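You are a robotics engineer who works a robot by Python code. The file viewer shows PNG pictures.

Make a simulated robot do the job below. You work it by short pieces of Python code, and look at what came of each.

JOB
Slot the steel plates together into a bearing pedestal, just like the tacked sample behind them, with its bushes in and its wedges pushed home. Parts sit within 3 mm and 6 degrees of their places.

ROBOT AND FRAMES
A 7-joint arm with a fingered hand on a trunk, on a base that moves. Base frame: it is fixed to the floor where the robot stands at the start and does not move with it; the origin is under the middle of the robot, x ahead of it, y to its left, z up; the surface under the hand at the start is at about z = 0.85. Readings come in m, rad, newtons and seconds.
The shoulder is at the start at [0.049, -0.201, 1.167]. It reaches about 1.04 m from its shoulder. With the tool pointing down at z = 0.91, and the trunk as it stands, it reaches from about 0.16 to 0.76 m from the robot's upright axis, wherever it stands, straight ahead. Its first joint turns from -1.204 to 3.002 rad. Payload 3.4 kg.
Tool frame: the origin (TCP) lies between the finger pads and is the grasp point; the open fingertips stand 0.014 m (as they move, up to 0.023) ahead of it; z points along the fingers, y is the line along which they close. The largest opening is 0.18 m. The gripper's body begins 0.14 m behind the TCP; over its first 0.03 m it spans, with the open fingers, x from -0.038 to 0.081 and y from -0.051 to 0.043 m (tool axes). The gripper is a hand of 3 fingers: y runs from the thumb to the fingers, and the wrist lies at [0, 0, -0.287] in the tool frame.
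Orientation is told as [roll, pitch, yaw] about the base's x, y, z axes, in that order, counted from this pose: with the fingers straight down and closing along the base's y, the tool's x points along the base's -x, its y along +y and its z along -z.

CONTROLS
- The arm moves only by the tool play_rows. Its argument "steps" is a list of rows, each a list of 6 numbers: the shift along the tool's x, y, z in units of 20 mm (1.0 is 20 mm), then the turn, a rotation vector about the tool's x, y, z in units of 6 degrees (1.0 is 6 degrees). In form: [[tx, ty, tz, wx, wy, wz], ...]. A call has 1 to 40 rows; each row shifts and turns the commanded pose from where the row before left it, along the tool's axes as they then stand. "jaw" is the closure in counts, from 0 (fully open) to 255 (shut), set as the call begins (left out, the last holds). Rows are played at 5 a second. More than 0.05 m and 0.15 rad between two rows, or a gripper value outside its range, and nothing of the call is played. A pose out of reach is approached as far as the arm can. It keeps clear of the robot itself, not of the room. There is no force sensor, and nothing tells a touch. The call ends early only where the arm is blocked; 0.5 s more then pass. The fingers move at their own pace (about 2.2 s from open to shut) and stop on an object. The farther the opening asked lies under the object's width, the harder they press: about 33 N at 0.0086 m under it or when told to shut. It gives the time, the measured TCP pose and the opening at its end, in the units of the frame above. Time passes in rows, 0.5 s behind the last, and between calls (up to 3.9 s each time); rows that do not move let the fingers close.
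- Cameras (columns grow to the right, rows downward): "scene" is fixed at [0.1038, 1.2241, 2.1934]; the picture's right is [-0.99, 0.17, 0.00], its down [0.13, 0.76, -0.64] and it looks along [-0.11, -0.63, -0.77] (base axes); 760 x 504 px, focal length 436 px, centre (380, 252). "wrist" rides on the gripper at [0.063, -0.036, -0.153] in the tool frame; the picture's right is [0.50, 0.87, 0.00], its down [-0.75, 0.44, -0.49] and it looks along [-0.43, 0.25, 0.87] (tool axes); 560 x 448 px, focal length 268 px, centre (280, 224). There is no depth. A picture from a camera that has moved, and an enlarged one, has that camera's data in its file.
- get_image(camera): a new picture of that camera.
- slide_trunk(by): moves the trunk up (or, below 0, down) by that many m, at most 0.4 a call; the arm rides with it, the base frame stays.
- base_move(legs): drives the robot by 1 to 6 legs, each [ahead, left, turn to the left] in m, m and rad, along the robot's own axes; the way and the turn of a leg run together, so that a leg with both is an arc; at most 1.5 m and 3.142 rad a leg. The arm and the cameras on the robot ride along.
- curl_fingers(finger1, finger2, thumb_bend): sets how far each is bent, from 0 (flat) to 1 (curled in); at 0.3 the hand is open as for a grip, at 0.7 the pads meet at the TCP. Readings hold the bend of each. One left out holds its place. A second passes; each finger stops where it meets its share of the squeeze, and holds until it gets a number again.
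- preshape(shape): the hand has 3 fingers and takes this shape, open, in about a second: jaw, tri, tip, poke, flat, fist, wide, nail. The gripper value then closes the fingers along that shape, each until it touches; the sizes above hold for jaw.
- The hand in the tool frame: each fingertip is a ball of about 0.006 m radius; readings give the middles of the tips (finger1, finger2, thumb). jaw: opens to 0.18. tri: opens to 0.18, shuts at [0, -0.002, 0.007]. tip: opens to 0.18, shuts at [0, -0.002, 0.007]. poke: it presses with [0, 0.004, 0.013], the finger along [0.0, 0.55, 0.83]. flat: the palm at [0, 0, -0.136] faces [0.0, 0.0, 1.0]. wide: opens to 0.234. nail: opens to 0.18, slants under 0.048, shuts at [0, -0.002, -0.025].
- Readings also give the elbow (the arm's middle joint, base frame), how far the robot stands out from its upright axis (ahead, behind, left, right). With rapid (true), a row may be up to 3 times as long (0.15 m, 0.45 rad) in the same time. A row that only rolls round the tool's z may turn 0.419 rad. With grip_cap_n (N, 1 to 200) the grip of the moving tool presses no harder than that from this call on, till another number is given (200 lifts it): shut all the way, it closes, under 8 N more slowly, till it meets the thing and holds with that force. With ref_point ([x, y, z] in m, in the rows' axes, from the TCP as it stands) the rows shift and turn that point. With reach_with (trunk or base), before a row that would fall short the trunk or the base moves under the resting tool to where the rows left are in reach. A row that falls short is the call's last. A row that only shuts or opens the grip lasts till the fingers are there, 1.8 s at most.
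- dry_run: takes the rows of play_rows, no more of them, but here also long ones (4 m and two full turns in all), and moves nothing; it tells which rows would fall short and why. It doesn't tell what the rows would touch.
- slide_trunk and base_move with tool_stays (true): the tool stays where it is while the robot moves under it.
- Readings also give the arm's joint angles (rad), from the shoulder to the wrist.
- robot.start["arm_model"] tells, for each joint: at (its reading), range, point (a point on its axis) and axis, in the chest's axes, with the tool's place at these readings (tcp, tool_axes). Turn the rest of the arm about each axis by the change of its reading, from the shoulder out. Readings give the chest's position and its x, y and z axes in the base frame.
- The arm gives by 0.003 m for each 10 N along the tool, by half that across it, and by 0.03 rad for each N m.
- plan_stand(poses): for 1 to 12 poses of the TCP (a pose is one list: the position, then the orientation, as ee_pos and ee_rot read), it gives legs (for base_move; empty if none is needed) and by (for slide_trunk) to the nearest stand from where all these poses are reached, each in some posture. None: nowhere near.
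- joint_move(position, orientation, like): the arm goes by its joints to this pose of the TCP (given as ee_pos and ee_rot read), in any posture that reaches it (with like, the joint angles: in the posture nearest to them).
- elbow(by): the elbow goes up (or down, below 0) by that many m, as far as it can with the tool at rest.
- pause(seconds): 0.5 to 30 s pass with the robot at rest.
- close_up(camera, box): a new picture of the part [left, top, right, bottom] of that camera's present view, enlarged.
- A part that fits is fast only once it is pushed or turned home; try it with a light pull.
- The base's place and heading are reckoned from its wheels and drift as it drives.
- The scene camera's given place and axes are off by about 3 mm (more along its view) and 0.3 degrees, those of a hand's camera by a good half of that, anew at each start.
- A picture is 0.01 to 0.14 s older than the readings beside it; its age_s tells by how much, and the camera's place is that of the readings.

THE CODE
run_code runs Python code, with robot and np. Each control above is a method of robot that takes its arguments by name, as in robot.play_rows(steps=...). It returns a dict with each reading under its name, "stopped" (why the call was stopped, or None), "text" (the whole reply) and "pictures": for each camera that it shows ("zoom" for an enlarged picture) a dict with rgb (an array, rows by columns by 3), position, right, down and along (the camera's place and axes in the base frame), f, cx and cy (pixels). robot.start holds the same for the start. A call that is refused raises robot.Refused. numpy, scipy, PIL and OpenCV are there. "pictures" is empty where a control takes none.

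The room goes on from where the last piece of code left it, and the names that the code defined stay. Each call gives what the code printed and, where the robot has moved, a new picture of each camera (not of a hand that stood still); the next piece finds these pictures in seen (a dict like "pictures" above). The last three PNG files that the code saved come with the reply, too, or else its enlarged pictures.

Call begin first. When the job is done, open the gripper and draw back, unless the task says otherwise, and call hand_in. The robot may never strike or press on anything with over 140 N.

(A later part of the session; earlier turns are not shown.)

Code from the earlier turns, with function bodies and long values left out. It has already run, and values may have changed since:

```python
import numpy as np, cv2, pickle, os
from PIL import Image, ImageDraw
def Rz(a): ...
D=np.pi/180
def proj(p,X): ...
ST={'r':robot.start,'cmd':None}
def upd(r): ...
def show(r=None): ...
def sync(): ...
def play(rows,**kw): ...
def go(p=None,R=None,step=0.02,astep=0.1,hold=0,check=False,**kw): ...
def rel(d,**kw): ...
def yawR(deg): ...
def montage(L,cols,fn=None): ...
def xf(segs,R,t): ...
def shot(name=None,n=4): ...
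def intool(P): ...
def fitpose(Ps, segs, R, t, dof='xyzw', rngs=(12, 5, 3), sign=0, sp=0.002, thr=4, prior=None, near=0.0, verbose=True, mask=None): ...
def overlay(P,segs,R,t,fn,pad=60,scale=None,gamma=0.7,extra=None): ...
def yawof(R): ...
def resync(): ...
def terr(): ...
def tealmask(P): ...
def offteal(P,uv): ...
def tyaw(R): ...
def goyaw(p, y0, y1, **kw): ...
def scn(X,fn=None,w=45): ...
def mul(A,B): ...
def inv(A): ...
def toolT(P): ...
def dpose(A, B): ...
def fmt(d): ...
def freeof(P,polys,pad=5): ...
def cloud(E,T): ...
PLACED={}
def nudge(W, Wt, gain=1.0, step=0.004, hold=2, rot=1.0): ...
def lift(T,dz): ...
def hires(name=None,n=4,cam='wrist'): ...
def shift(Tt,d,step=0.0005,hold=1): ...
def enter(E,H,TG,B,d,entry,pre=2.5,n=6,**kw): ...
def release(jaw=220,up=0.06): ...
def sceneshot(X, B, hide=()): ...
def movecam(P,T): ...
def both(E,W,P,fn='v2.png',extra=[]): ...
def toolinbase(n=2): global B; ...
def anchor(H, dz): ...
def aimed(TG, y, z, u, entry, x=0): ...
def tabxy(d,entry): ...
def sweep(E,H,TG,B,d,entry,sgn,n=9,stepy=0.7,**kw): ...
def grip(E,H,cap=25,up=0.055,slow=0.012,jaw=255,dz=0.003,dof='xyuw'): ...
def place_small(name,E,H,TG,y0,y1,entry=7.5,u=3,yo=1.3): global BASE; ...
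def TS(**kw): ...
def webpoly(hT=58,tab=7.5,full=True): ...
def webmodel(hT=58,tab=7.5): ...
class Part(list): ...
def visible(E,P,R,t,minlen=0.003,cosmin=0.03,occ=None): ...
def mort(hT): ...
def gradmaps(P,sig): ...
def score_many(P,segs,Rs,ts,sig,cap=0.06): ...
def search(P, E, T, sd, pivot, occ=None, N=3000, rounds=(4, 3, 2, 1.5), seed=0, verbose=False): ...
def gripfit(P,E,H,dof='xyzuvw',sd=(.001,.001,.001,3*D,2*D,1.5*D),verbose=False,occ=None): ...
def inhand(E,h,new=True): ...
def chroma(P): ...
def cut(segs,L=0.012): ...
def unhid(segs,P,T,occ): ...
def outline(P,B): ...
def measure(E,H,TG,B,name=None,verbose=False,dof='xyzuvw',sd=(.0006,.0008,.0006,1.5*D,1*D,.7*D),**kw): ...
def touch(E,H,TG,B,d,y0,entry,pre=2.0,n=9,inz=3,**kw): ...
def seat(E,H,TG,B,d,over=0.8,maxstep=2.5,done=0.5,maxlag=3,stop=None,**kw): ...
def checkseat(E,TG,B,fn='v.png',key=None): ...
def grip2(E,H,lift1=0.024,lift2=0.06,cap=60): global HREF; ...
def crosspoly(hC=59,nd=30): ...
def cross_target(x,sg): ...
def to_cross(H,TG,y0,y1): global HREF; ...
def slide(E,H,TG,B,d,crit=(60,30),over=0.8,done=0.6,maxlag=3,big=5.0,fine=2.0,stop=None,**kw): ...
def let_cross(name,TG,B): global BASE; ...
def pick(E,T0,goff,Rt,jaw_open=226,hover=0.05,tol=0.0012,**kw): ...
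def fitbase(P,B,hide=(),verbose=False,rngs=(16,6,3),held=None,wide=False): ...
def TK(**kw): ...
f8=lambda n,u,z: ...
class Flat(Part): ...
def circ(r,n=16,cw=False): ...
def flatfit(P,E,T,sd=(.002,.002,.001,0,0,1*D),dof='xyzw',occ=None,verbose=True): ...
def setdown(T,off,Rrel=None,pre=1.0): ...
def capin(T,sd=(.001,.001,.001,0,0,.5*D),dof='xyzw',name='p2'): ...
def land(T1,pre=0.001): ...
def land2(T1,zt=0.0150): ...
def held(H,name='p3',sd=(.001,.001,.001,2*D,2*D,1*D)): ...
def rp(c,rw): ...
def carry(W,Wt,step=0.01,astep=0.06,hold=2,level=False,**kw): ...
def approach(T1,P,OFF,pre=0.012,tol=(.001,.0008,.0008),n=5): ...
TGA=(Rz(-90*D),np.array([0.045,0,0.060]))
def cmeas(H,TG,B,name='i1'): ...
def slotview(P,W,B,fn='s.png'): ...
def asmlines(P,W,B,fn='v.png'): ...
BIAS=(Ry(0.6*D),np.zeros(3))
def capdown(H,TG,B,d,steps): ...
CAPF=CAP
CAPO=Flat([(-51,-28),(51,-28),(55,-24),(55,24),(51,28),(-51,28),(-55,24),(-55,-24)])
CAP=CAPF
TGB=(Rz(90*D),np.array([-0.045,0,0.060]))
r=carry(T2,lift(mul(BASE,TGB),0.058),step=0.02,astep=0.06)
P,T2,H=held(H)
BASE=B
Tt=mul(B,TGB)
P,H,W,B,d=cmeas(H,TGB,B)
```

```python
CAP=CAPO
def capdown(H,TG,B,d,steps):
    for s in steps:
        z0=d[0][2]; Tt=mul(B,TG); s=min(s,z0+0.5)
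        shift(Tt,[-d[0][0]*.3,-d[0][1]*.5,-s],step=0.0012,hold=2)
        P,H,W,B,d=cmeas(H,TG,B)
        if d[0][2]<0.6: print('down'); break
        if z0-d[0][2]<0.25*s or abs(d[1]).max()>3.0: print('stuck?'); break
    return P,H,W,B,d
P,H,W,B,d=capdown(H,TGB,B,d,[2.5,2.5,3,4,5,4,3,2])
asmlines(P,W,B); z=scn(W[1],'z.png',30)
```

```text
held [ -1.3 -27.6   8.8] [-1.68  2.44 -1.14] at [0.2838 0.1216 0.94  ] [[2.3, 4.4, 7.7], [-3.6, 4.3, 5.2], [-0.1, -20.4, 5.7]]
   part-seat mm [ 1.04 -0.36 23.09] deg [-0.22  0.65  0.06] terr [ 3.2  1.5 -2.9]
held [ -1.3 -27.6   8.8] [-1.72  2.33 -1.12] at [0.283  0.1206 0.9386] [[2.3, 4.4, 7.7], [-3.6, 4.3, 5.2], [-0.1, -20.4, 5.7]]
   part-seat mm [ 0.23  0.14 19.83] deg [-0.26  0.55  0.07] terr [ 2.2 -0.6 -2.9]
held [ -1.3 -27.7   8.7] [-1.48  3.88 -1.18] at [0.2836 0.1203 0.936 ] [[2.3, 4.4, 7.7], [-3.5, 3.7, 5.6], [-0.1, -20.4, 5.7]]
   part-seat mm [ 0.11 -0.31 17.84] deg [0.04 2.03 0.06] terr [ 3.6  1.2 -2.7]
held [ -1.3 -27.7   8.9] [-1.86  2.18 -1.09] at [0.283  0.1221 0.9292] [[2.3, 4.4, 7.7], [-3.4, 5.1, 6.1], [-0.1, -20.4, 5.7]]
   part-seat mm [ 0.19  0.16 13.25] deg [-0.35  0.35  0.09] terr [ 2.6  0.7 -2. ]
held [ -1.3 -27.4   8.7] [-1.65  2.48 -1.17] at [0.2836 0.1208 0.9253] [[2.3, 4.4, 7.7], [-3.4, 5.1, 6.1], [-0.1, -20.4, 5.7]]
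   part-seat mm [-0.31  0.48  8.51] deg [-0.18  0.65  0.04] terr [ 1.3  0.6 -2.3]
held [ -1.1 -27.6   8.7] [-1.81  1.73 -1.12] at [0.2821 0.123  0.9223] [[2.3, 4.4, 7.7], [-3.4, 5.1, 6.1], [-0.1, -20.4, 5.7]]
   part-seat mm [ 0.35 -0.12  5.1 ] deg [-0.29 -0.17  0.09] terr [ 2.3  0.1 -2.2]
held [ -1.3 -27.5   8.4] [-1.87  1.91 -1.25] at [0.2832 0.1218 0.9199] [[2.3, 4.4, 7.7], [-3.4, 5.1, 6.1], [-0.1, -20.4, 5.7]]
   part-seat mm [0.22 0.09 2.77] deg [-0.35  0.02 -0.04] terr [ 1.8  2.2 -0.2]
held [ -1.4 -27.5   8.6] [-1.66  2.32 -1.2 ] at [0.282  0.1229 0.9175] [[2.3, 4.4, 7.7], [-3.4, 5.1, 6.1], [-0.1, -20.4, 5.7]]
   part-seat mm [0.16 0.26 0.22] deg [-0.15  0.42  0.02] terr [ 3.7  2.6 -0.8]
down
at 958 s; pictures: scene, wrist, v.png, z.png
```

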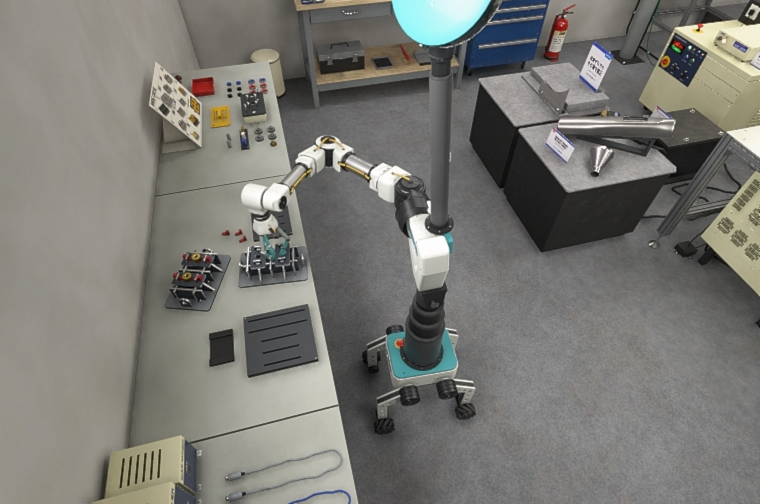

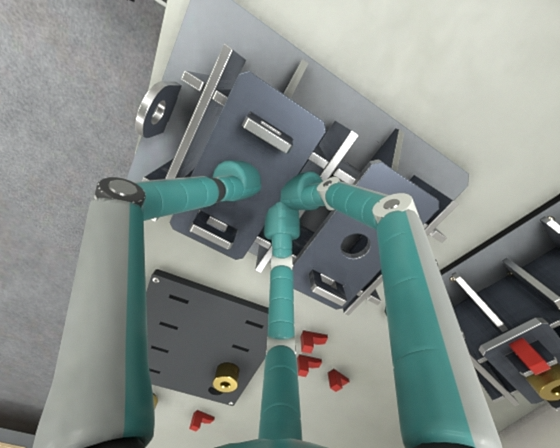

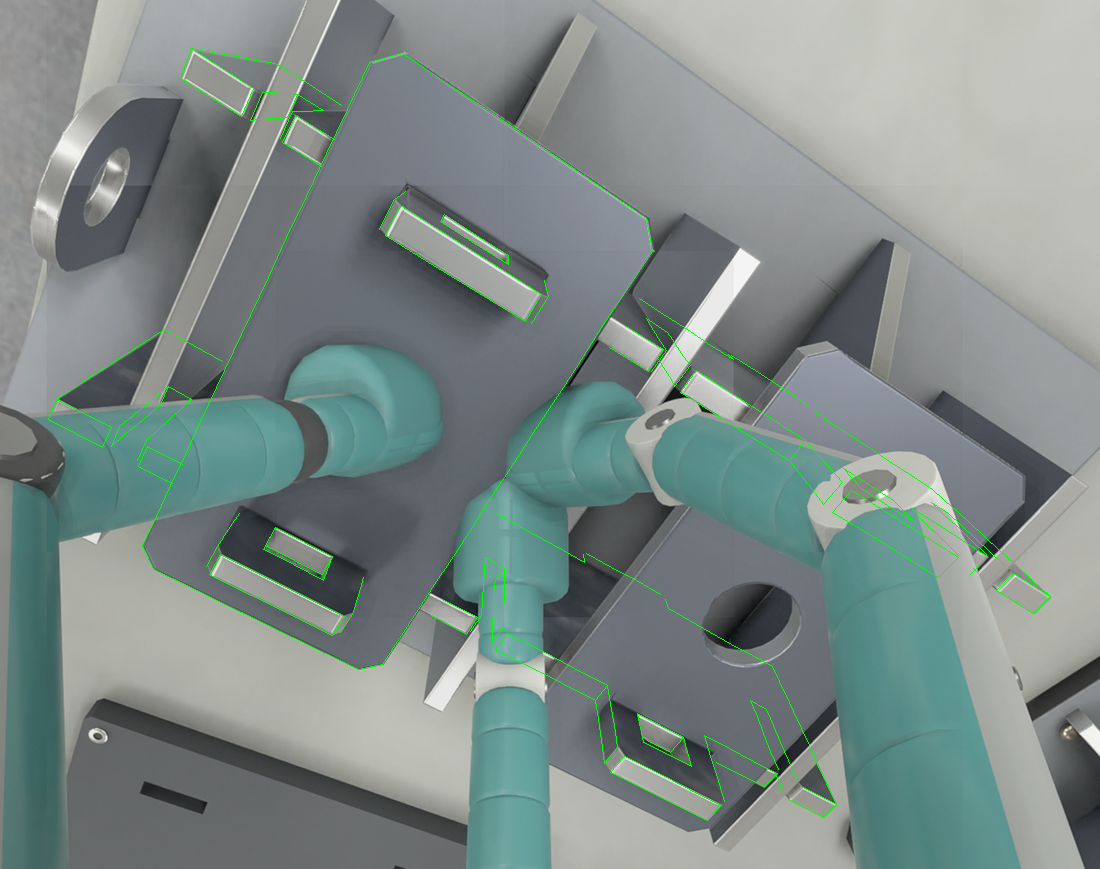

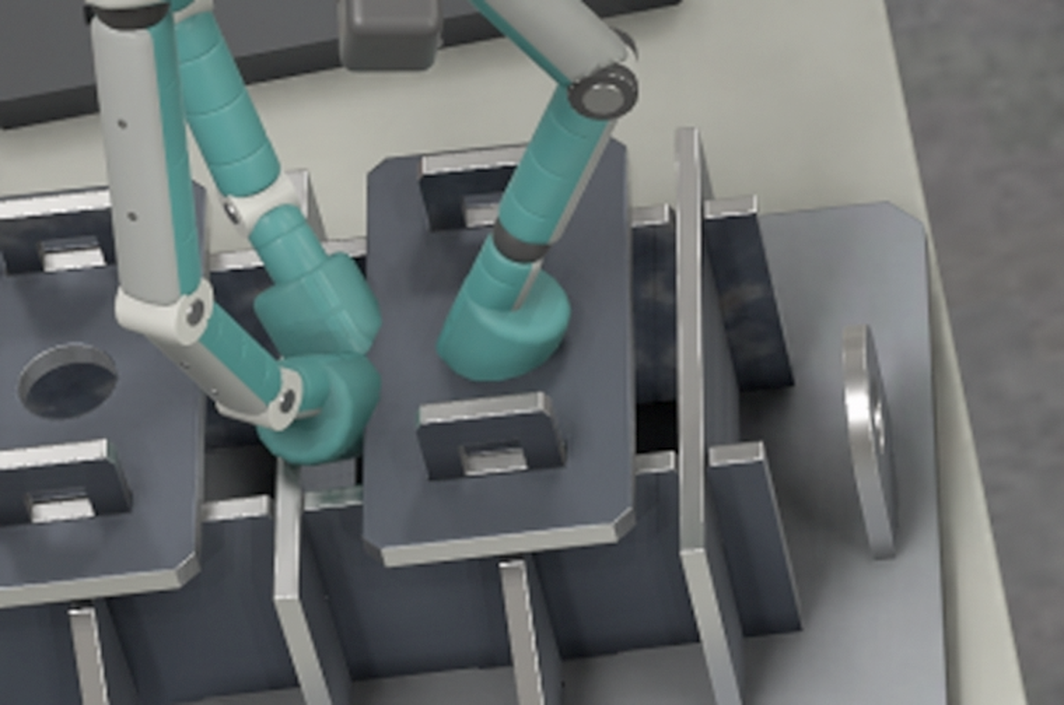

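```python
r=play([[0]*6]*3,jaw=255,grip_cap_n=6); print(r['fingertips'])
r=upd(robot.curl_fingers(finger1=0.668,finger2=0.668,thumb_bend=0.608))
print(r['bend'],r['fingertips'],r['stopped'])
P,H,W,B,d=cmeas(H,TGB,B)
tp=np.array(r['fingertips'])
if tp[:2,1].min()>H[1][1]+0.028+0.0052 and tp[2,1]<H[1][1]+0.003:
    rel([0,0,0.016],step=0.003); rel([0,0,0.06],step=0.01,hold=1)
    r=upd(robot.preshape(shape='jaw')); r=play([[0]*6]*2,jaw=120)
    CAP=CAPF
    P=shot('i5'); B=fitbase(P,B,verbose=True,held=(CAPO,mul(B,TGB))); Tt=mul(B,TGB)
    W=fitpose(P,visible(CAPO,P,*Tt),*Tt,'xyzw',rngs=(6,4,3),mask=offteal,prior=[.002]*3+[.05]*3)
    print('seated',fmt(dpose(W,Tt))); PLACED['KB']=(CAP,TGB); BASE=B
asmlines(P,W,B)
```

```text
[[0.0032, 0.0039, 0.0069], [-0.0054, 0.0041, 0.0061], [-0.0004, -0.0222, 0.0077]]
[0.64, 0.66, 0.6] [[0.0179, 0.008, 0.0079], [-0.0128, 0.0078, 0.0074], [-0.0003, -0.0278, 0.0078]] None
held [ -1.8 -27.3   8.1] [-1.8   2.39 -1.2 ] at [0.2824 0.1219 0.9171] [[17.9, 8.0, 7.9], [-12.8, 7.8, 7.4], [-0.3, -27.8, 7.8]]
   part-seat mm [0.16 0.51 0.15] deg [-0.16  0.54 -0.01] terr [ 1.5  1.4 -2.1]
search 0.823 [ 0.1 -0.8  0.4] [ 0.  -0.1  0.1]
fit d(mm) [-0.12  0.11  0.16] turn° [ 0.07  0.08 -0.04] n [248, 112] inl 0.89 med 0.19
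fit d(mm) [-0.4   0.23  0.65] turn° [ 0.    0.   -0.03] n [123] inl 0.94 med 0.28
seated mm [0.22 0.41 0.65] deg [ 0.   -0.   -0.03]
at 966 s; pictures: scene, wrist, v.png
```

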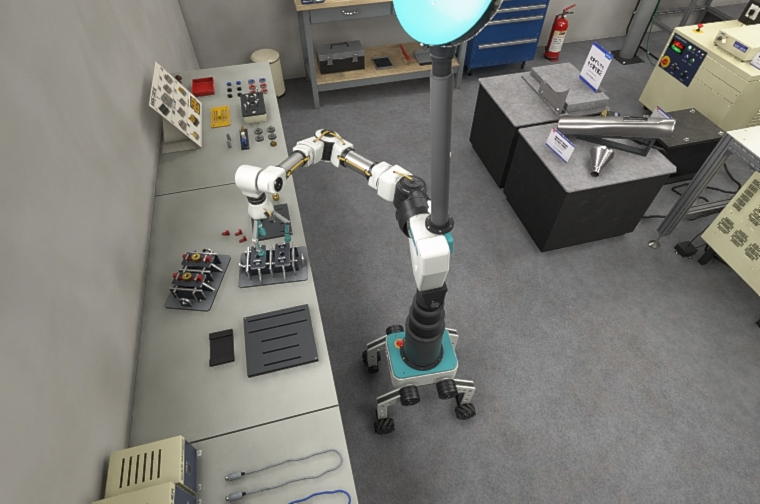

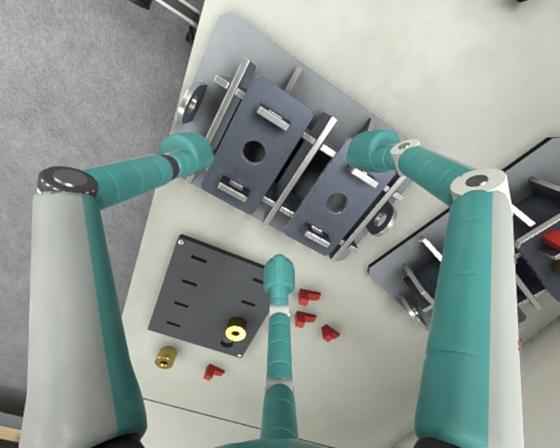

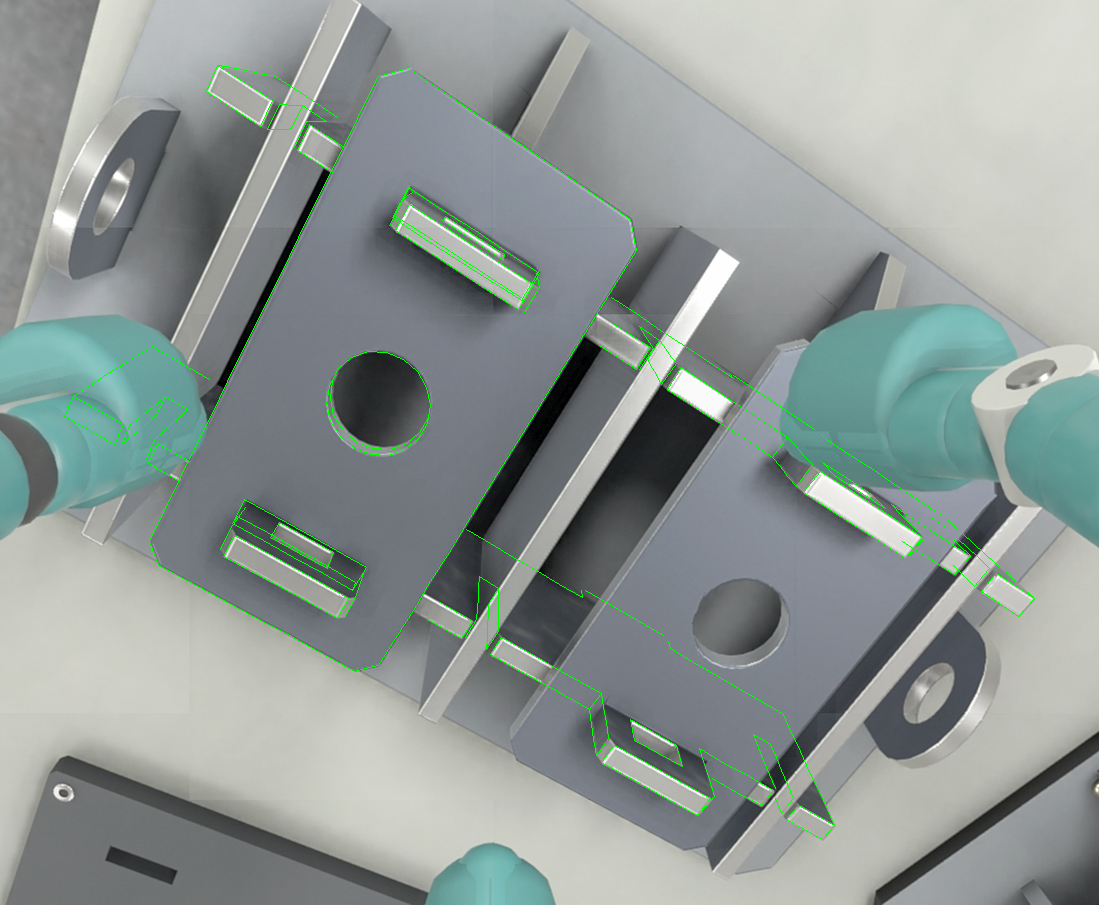

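```python
resync()
r=goyaw([0.36,-0.09,0.99],tyaw(ST['cmd'][1]),-90); r=play([[0]*6]*2,jaw=60); show()
Pa=shot('b1')
r=go([0.33,-0.20,0.96],hold=2,check=True); show()
Pb=shot('b2')
def crop(P,X,w=0.03,out=500,gamma=0.8):
    uv=proj(P,X); s=w*P['f']/((np.array(X)-P['position'])@P['along'])
    M=np.array([[out/(2*s),0,out/2-uv[0]*out/(2*s)],[0,out/(2*s),out/2-uv[1]*out/(2*s)]])
    a=cv2.warpAffine(P['rgb'],M,(out,out),flags=cv2.INTER_CUBIC); return (255*(a/255.)**gamma).astype(np.uint8)
X1=[0.380,-0.138,0.87]; X2=[0.3085,-0.265,0.865]
montage([crop(Pa,X1),crop(Pa,X2),crop(scn(X1,w=20),X1),crop(Pb,X1),crop(Pb,X2),crop(scn(X2,w=20),X2)],3,'m.png')
```

```text
t 969.4 pos [ 0.3595 -0.0911  0.9893] rpy° [ -0.23  -0.29 -90.13] w 0.1382 q [ 1.72  1.07 -1.37  1.61  1.6  -1.83  0.54]  
t 971.2 pos [ 0.332  -0.1982  0.9608] rpy° [ -0.23  -0.17 -90.13] w 0.1383 q [ 1.72  1.21 -1.42  1.51  1.57 -1.78  0.3 ]
at 971 s; pictures: scene, wrist, m.png
```

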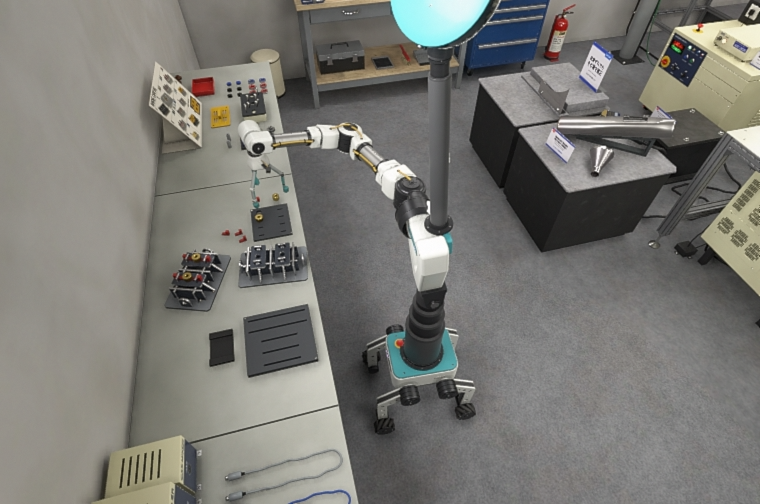

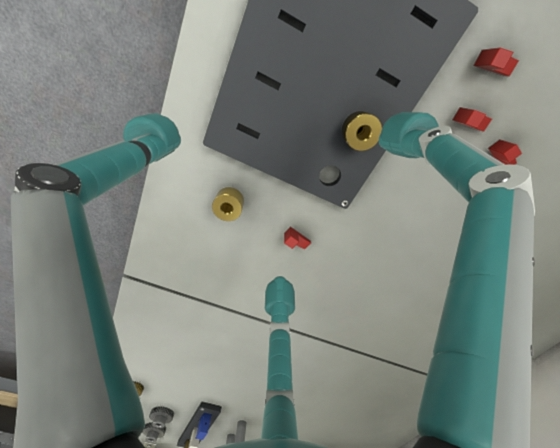

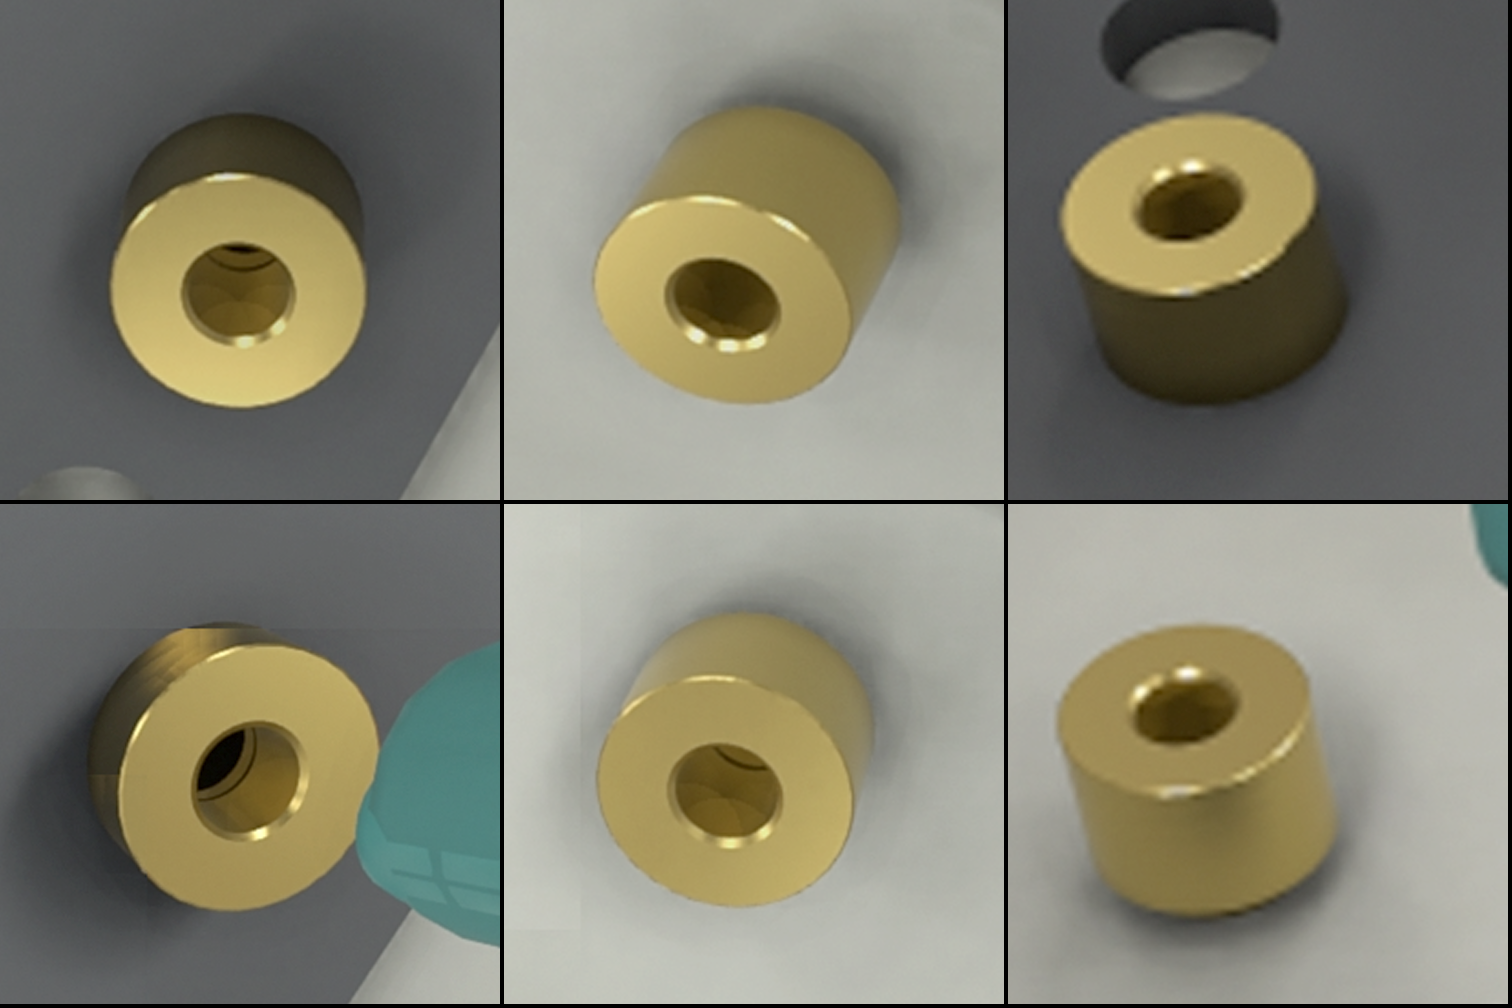

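```python
BD={'r':0.015,'h':0.020,'rb':0.0066}
def bushsegs(P,T,n=28,bore=True):
    c=T[0].T@(np.array(P['position'])-T[1]); r,h=BD['r'],BD['h']; out=[]
    a0=np.arctan2(c[1],c[0]); dist=np.hypot(c[0],c[1]); half=np.arccos(min(r/dist,1)) if dist>r else 0
    pt=lambda a,rr,z:np.array([rr*np.cos(a),rr*np.sin(a),z])
    # far arc of the top, near arc of the bottom, the two flanks
    A=np.linspace(a0+half,a0+2*np.pi-half,n//2+3); out+=[(pt(a,r-.0001,h-.0003),pt(b,r-.0001,h-.0003)) for a,b in zip(A,A[1:])]
    if half>0.2:
        A=np.linspace(a0-half,a0+half,n//2); out+=[(pt(a,r-.0001,.0003),pt(b,r-.0001,.0003)) for a,b in zip(A,A[1:])]
        out+=[(pt(a0+half,r,0.001),pt(a0+half,r,h-.001)),(pt(a0-half,r,h-.001),pt(a0-half,r,0.001))]
    inner=[]
    if half>0.2:
        A=np.linspace(a0-half,a0+half,n//2); inner+=[(pt(a,r-.0003,h-.0001),pt(b,r-.0003,h-.0001)) for a,b in zip(A,A[1:])]
    A=np.linspace(0,2*np.pi,15); inner+=[(pt(a,BD['rb'],h),pt(b,BD['rb'],h)) for a,b in zip(A,A[1:])]
    return out,inner
def yellow(P):
    if 'Y' not in P:
        a=cv2.GaussianBlur(P['rgb'].astype(np.float32),(0,0),1.0); P['Y']=np.clip((a[...,0]-a[...,2])/(a.mean(2)+10),0,0.6)*300
    tealmask(P); Q=dict(P); Q['l']=P['Y']; return Q
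def bushfit(Ps,T,dof='xyz',rngs=(30,12,5,3),prior=[.005]*3+[.05]*3,verbose=True):
    if isinstance(Ps,dict): Ps=[Ps]
    for k,rng in enumerate(rngs):
        S_=[bushsegs(P,T) for P in Ps]; PP=[yellow(P) for P in Ps]; SS=[s[0] for s in S_]
        if rng<=5: PP+=Ps; SS+=[s[1] for s in S_]
        T=fitpose(PP,SS,*T,dof,rngs=(rng,),mask=offteal,prior=prior,sp=0.0015,verbose=verbose and k==len(rngs)-1)
    return T
def bushview(P,T,fn=None,w=0.03):
    s=bushsegs(P,T); overlay(P,s[0]+s[1],*T,fn or 'tmp.jpg',pad=50,scale=3); return np.asarray(Image.open(fn or 'tmp.jpg'))
BU1=bushfit([Pa,Pb],(np.eye(3),np.array([0.380,-0.140,0.860]))); BU2=bushfit([Pa,Pb],(np.eye(3),np.array([0.3085,-0.267,0.855])))
print(BU1[1],BU2[1])
for P_ in(Pa,Pb): print(bushfit(P_,BU1,rngs=(5,3))[1],bushfit(P_,BU2,rngs=(5,3))[1])
montage([bushview(P_,T_) for P_ in(Pa,Pb) for T_ in(BU1,BU2)],2,'m.png')
```

```text
fit d(mm) [0.05 0.13 0.18] turn° [0. 0. 0.] n [82, 74, 54, 48] inl 0.43 med 1.35
fit d(mm) [ 0.13 -0.22 -0.31] turn° [0. 0. 0.] n [82, 82, 54, 51] inl 0.52 med 1.16
[ 0.3797 -0.1404  0.858 ] [ 0.3079 -0.268   0.852 ]
fit d(mm) [ 0.01 -0.02  0.  ] turn° [0. 0. 0.] n [82, 54] inl 0.78 med 0.61
fit d(mm) [0.02 0.36 0.43] turn° [0. 0. 0.] n [82, 54] inl 0.78 med 0.38
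[ 0.3793 -0.1388  0.8628] [ 0.3085 -0.2661  0.8546]
fit d(mm) [ 0.08 -0.01 -0.06] turn° [0. 0. 0.] n [74, 53] inl 0.76 med 0.72
fit d(mm) [-0.02  0.09  0.2 ] turn° [0. 0. 0.] n [82, 51] inl 0.83 med 0.34
[ 0.3779 -0.1405  0.8621] [ 0.3074 -0.2667  0.8545]
at 971 s; pictures: m.png
```

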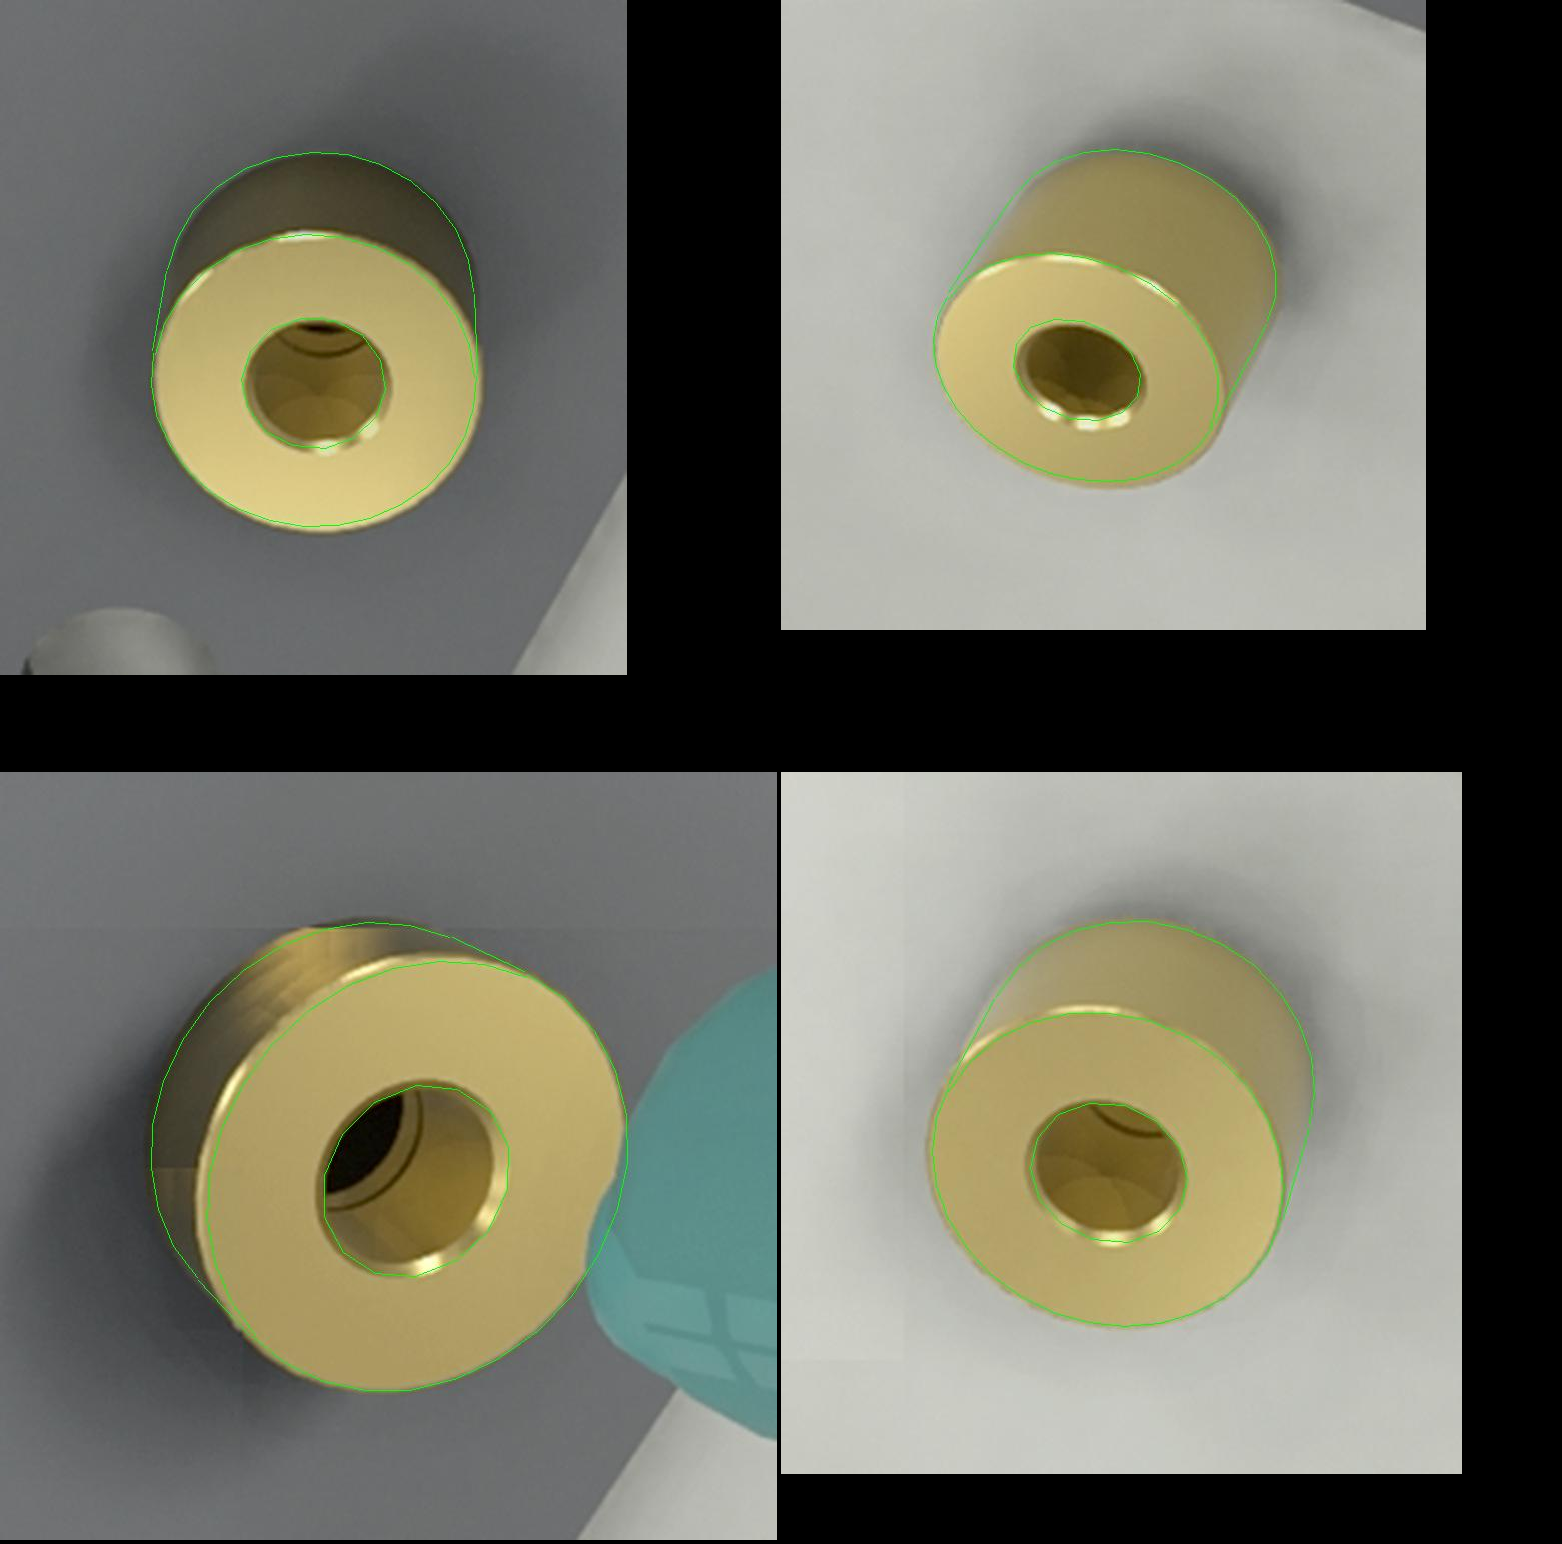

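```python
BD['r']=0.0151
def bushpick(T,yaw,zg=0.0175):
    Rt=yawR(yaw); resync()
    go(T[1]+[0,0,zg+0.035],Rt,hold=2,jaw=185,check=True)
    for k,h in enumerate((0.012,0,0,0)):
        P=shot('b3'); T=bushfit(P,T,'xy' if k else 'xyz',rngs=(24,10,5,3),prior=[.005,.005,.002,1,1,1],verbose=False); H=mul(inv(toolT(P)),T)
        print('bush in tool',np.round(H[1]*1000,1),T[1]); e=H[1]-[0,0,zg+h]
        if k>=2 and abs(e[:2]).max()<0.0012 and abs(e[2])<0.002: break
        if np.linalg.norm(e[:2])>0.008: raise RuntimeError('far')
        if k<3: rel(toolT(P)[0]@(e*[.8,.8,1]),step=0.005,hold=2)
    return P,T,H
P,BU1,H=bushpick((np.eye(3),np.array([0.3795,-0.1395,0.860])),-92)
bushview(P,BU1,'v.png')
```

```text
bush in tool [-1.   1.  51.9] [ 0.381  -0.1402  0.8599]
bush in tool [ 1.5 -0.3 30.7] [ 0.3795 -0.1409  0.8599]
bush in tool [ 0.9  0.9 16.8] [ 0.3789 -0.1385  0.8599]
at 976 s; pictures: scene, wrist, v.png
```

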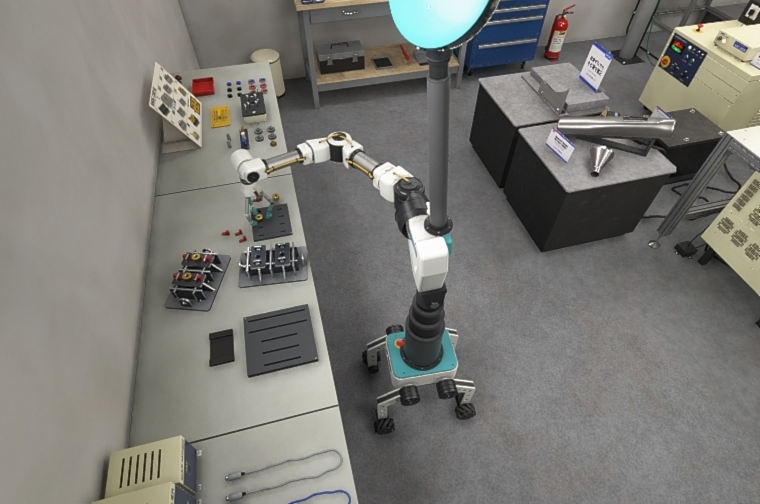

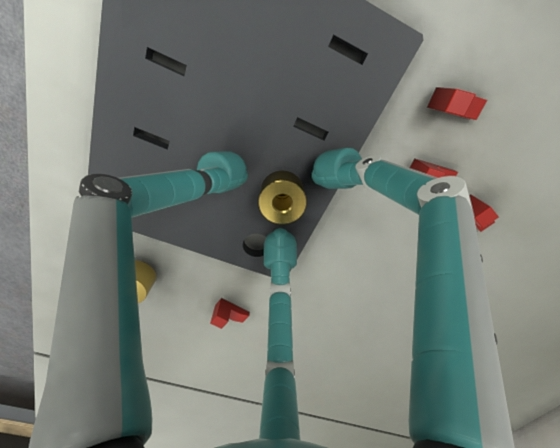

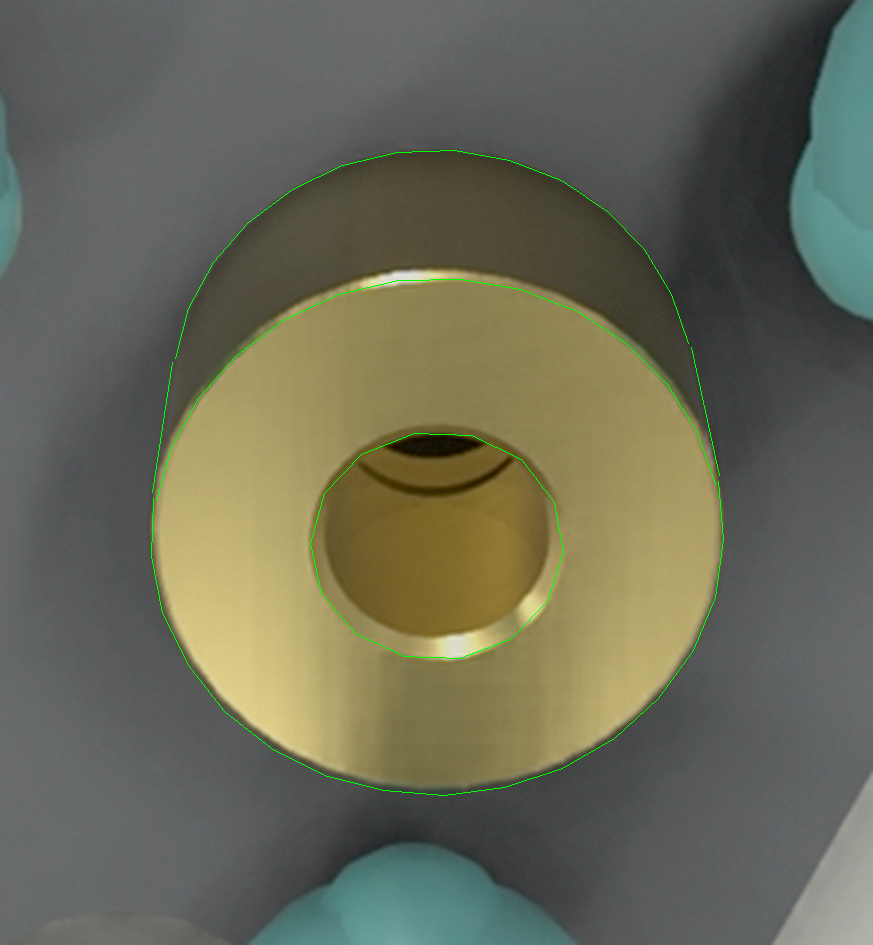

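```python
def bheld(H,name='b4',dof='xyzuv',prior=[.002,.002,.001,.02,.02,.02]):
    P=shot(name); ST['TT']=toolT(P); h=bushfit(intool(P),H,dof,rngs=(10,5,3),prior=prior,verbose=False)
    print('bush in hand',np.round(h[1]*1000,2),'axis°',np.round(h[0][:2,2]/D,2),np.round(np.array(ST['r']['fingertips'])*1000,1).tolist()); return P,mul(ST['TT'],h),h
r=play([[0]*6]*5,jaw=255,grip_cap_n=6); r=play([[0]*6]*3,jaw=255,grip_cap_n=15)
P,W,H=bheld(H)
rel([0,0,0.012],step=0.003); rel([0,0,0.03],step=0.01,hold=2)
P,W,H=bheld(H)
a=bushview(P,W); z=scn(W[1],w=15)
montage([a,z['rgb']],2,'m.png')
```

```text
bush in hand [ 0.53  0.82 15.76] axis° [1.8  0.72] [[16.9, 9.6, 6.4], [-15.0, 9.4, 6.8], [-0.4, -16.8, 7.0]]
bush in hand [ 0.12  0.96 16.89] axis° [1.43 0.71] [[15.3, 9.6, 7.3], [-15.7, 8.9, 6.3], [-0.4, -16.8, 7.0]]
at 982 s; pictures: scene, wrist, m.png
```

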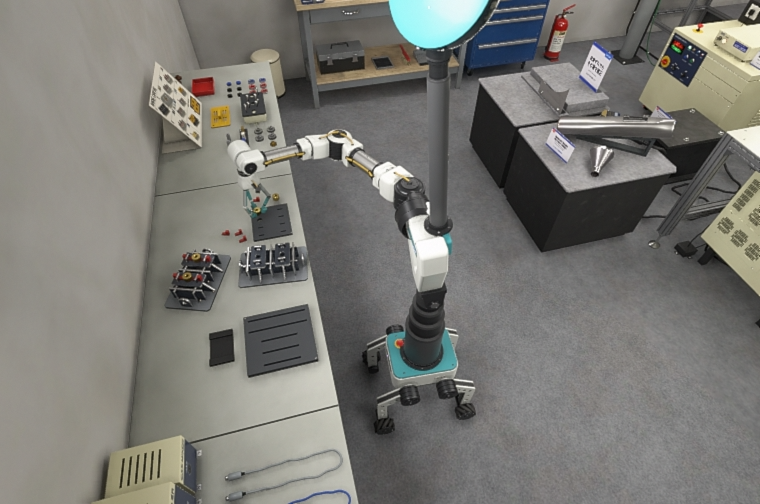

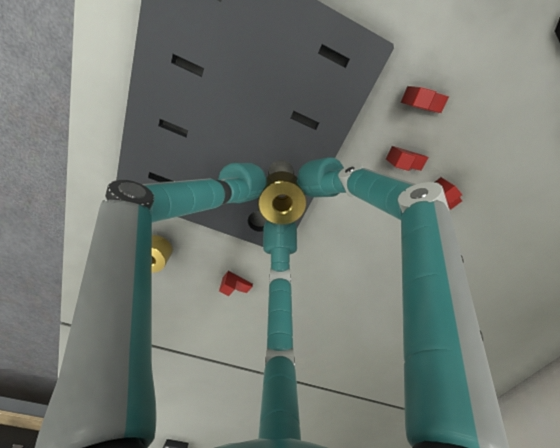

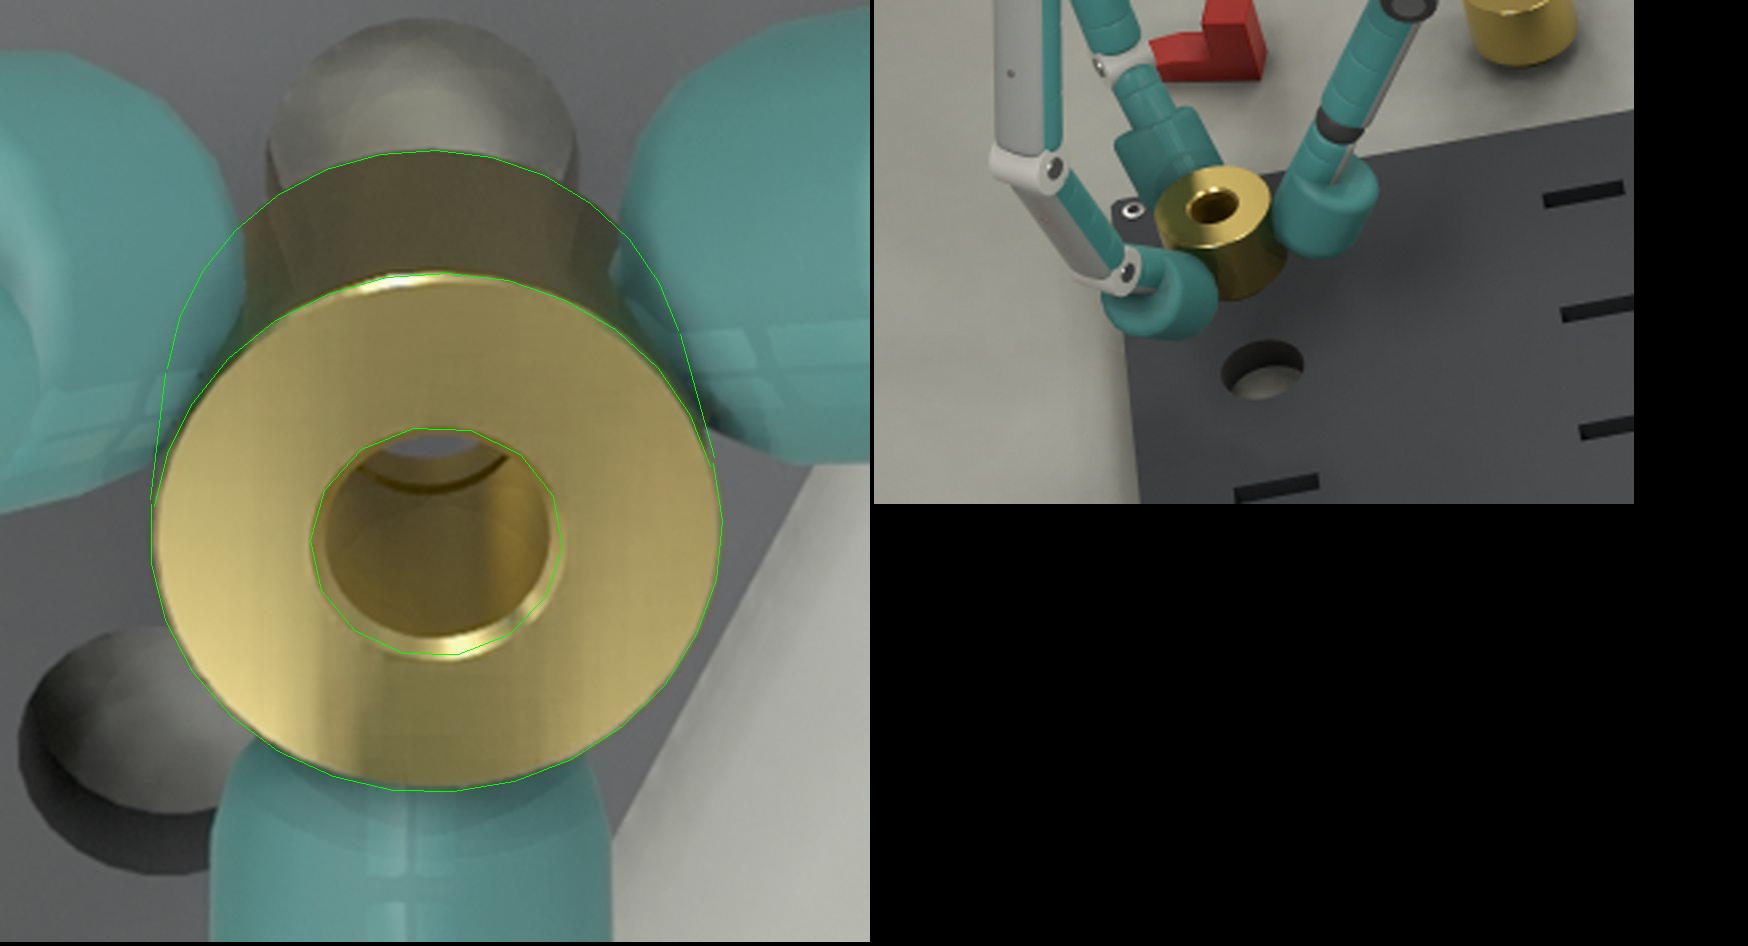

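```python
def bushcloud(W): return np.array([W[0]@np.array([.0155*np.cos(a),.0155*np.sin(a),z])+W[1] for a in np.linspace(0,2*np.pi,16) for z in(0,0.02)])
def bmeas(H,TG,B,dof='xy',show_=False):
    P,W,H=bheld(H,'i1',dof=dof,prior=[.002,.002,.001,.02,.02,.02])
    B=fitbase(P,B,hide=[bushcloud(W)]); Tt=mul(B,TG)
    mk=freeof(P,[bushcloud(W)],pad=6); occ=[(PLACED[k][0],mul(B,PLACED[k][1])) for k in('WA','WB')]
    sg=visible(CAPO,P,*Tt,occ=None); sg=unhid(cut(sg),P,Tt,occ)
    A=np.linspace(0,2*np.pi,25); sg+=[(np.array([.0105*np.cos(a),.0105*np.sin(a),.005]),np.array([.0105*np.cos(b),.0105*np.sin(b),.005])) for a,b in zip(A,A[1:])]
    K=fitpose(P,sg,*Tt,'xyzw',rngs=(6,4,3),mask=mk,prior=[.001,.001,.001,1,1,.005],verbose=False,sp=0.0015)
    d=B[0].T@(W[1]-(K[1]+K[0]@[0,0,0.005]))*1000
    print('   bush-seat (plate axes)',np.round(d,2),'cap',np.round(B[0].T@(K[1]-Tt[1])*1000,2),'terr',terr()[0])
    if show_:
        s=bushsegs(P,W); overlay(P,xf(s[0]+s[1],*W)+xf(sg,*K),np.eye(3),np.zeros(3),'v.png',pad=40)
    return P,H,W,B,d
H=(np.diag([1.,-1,-1]),np.array([0.0005,0.0009,0.0168]))
P,W,H=bheld(H,dof='xy')
resync(); rel([0,0,0.99-ST['cmd'][0][2]],step=0.02)
Rt=yawR(-92); pg=mul(BASE,TGA)[1]+[0,0,0.005]-Rt@H[1]
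go(pg+[0,0,0.05],Rt,check=True); go(pg+[0,0,0.03],Rt,step=0.01,hold=2)
P,H,W,B,d=bmeas(H,TGA,BASE,show_=True)
```

```text
bush in hand [ 0.53  1.14 16.8 ] axis° [0. 0.] [[15.3, 9.6, 7.3], [-15.7, 8.9, 6.3], [-0.4, -16.8, 7.0]]
bush in hand [ 0.55  1.04 16.8 ] axis° [0. 0.] [[16.8, 10.4, 7.8], [-16.8, 9.4, 7.3], [-0.4, -16.8, 7.0]]
   bush-seat (plate axes) [-1.05  1.44 28.75] cap [ 0.28 -0.41  0.76] terr [ 0.8 -0.   0.3]
at 987 s; pictures: scene, wrist, v.png
```

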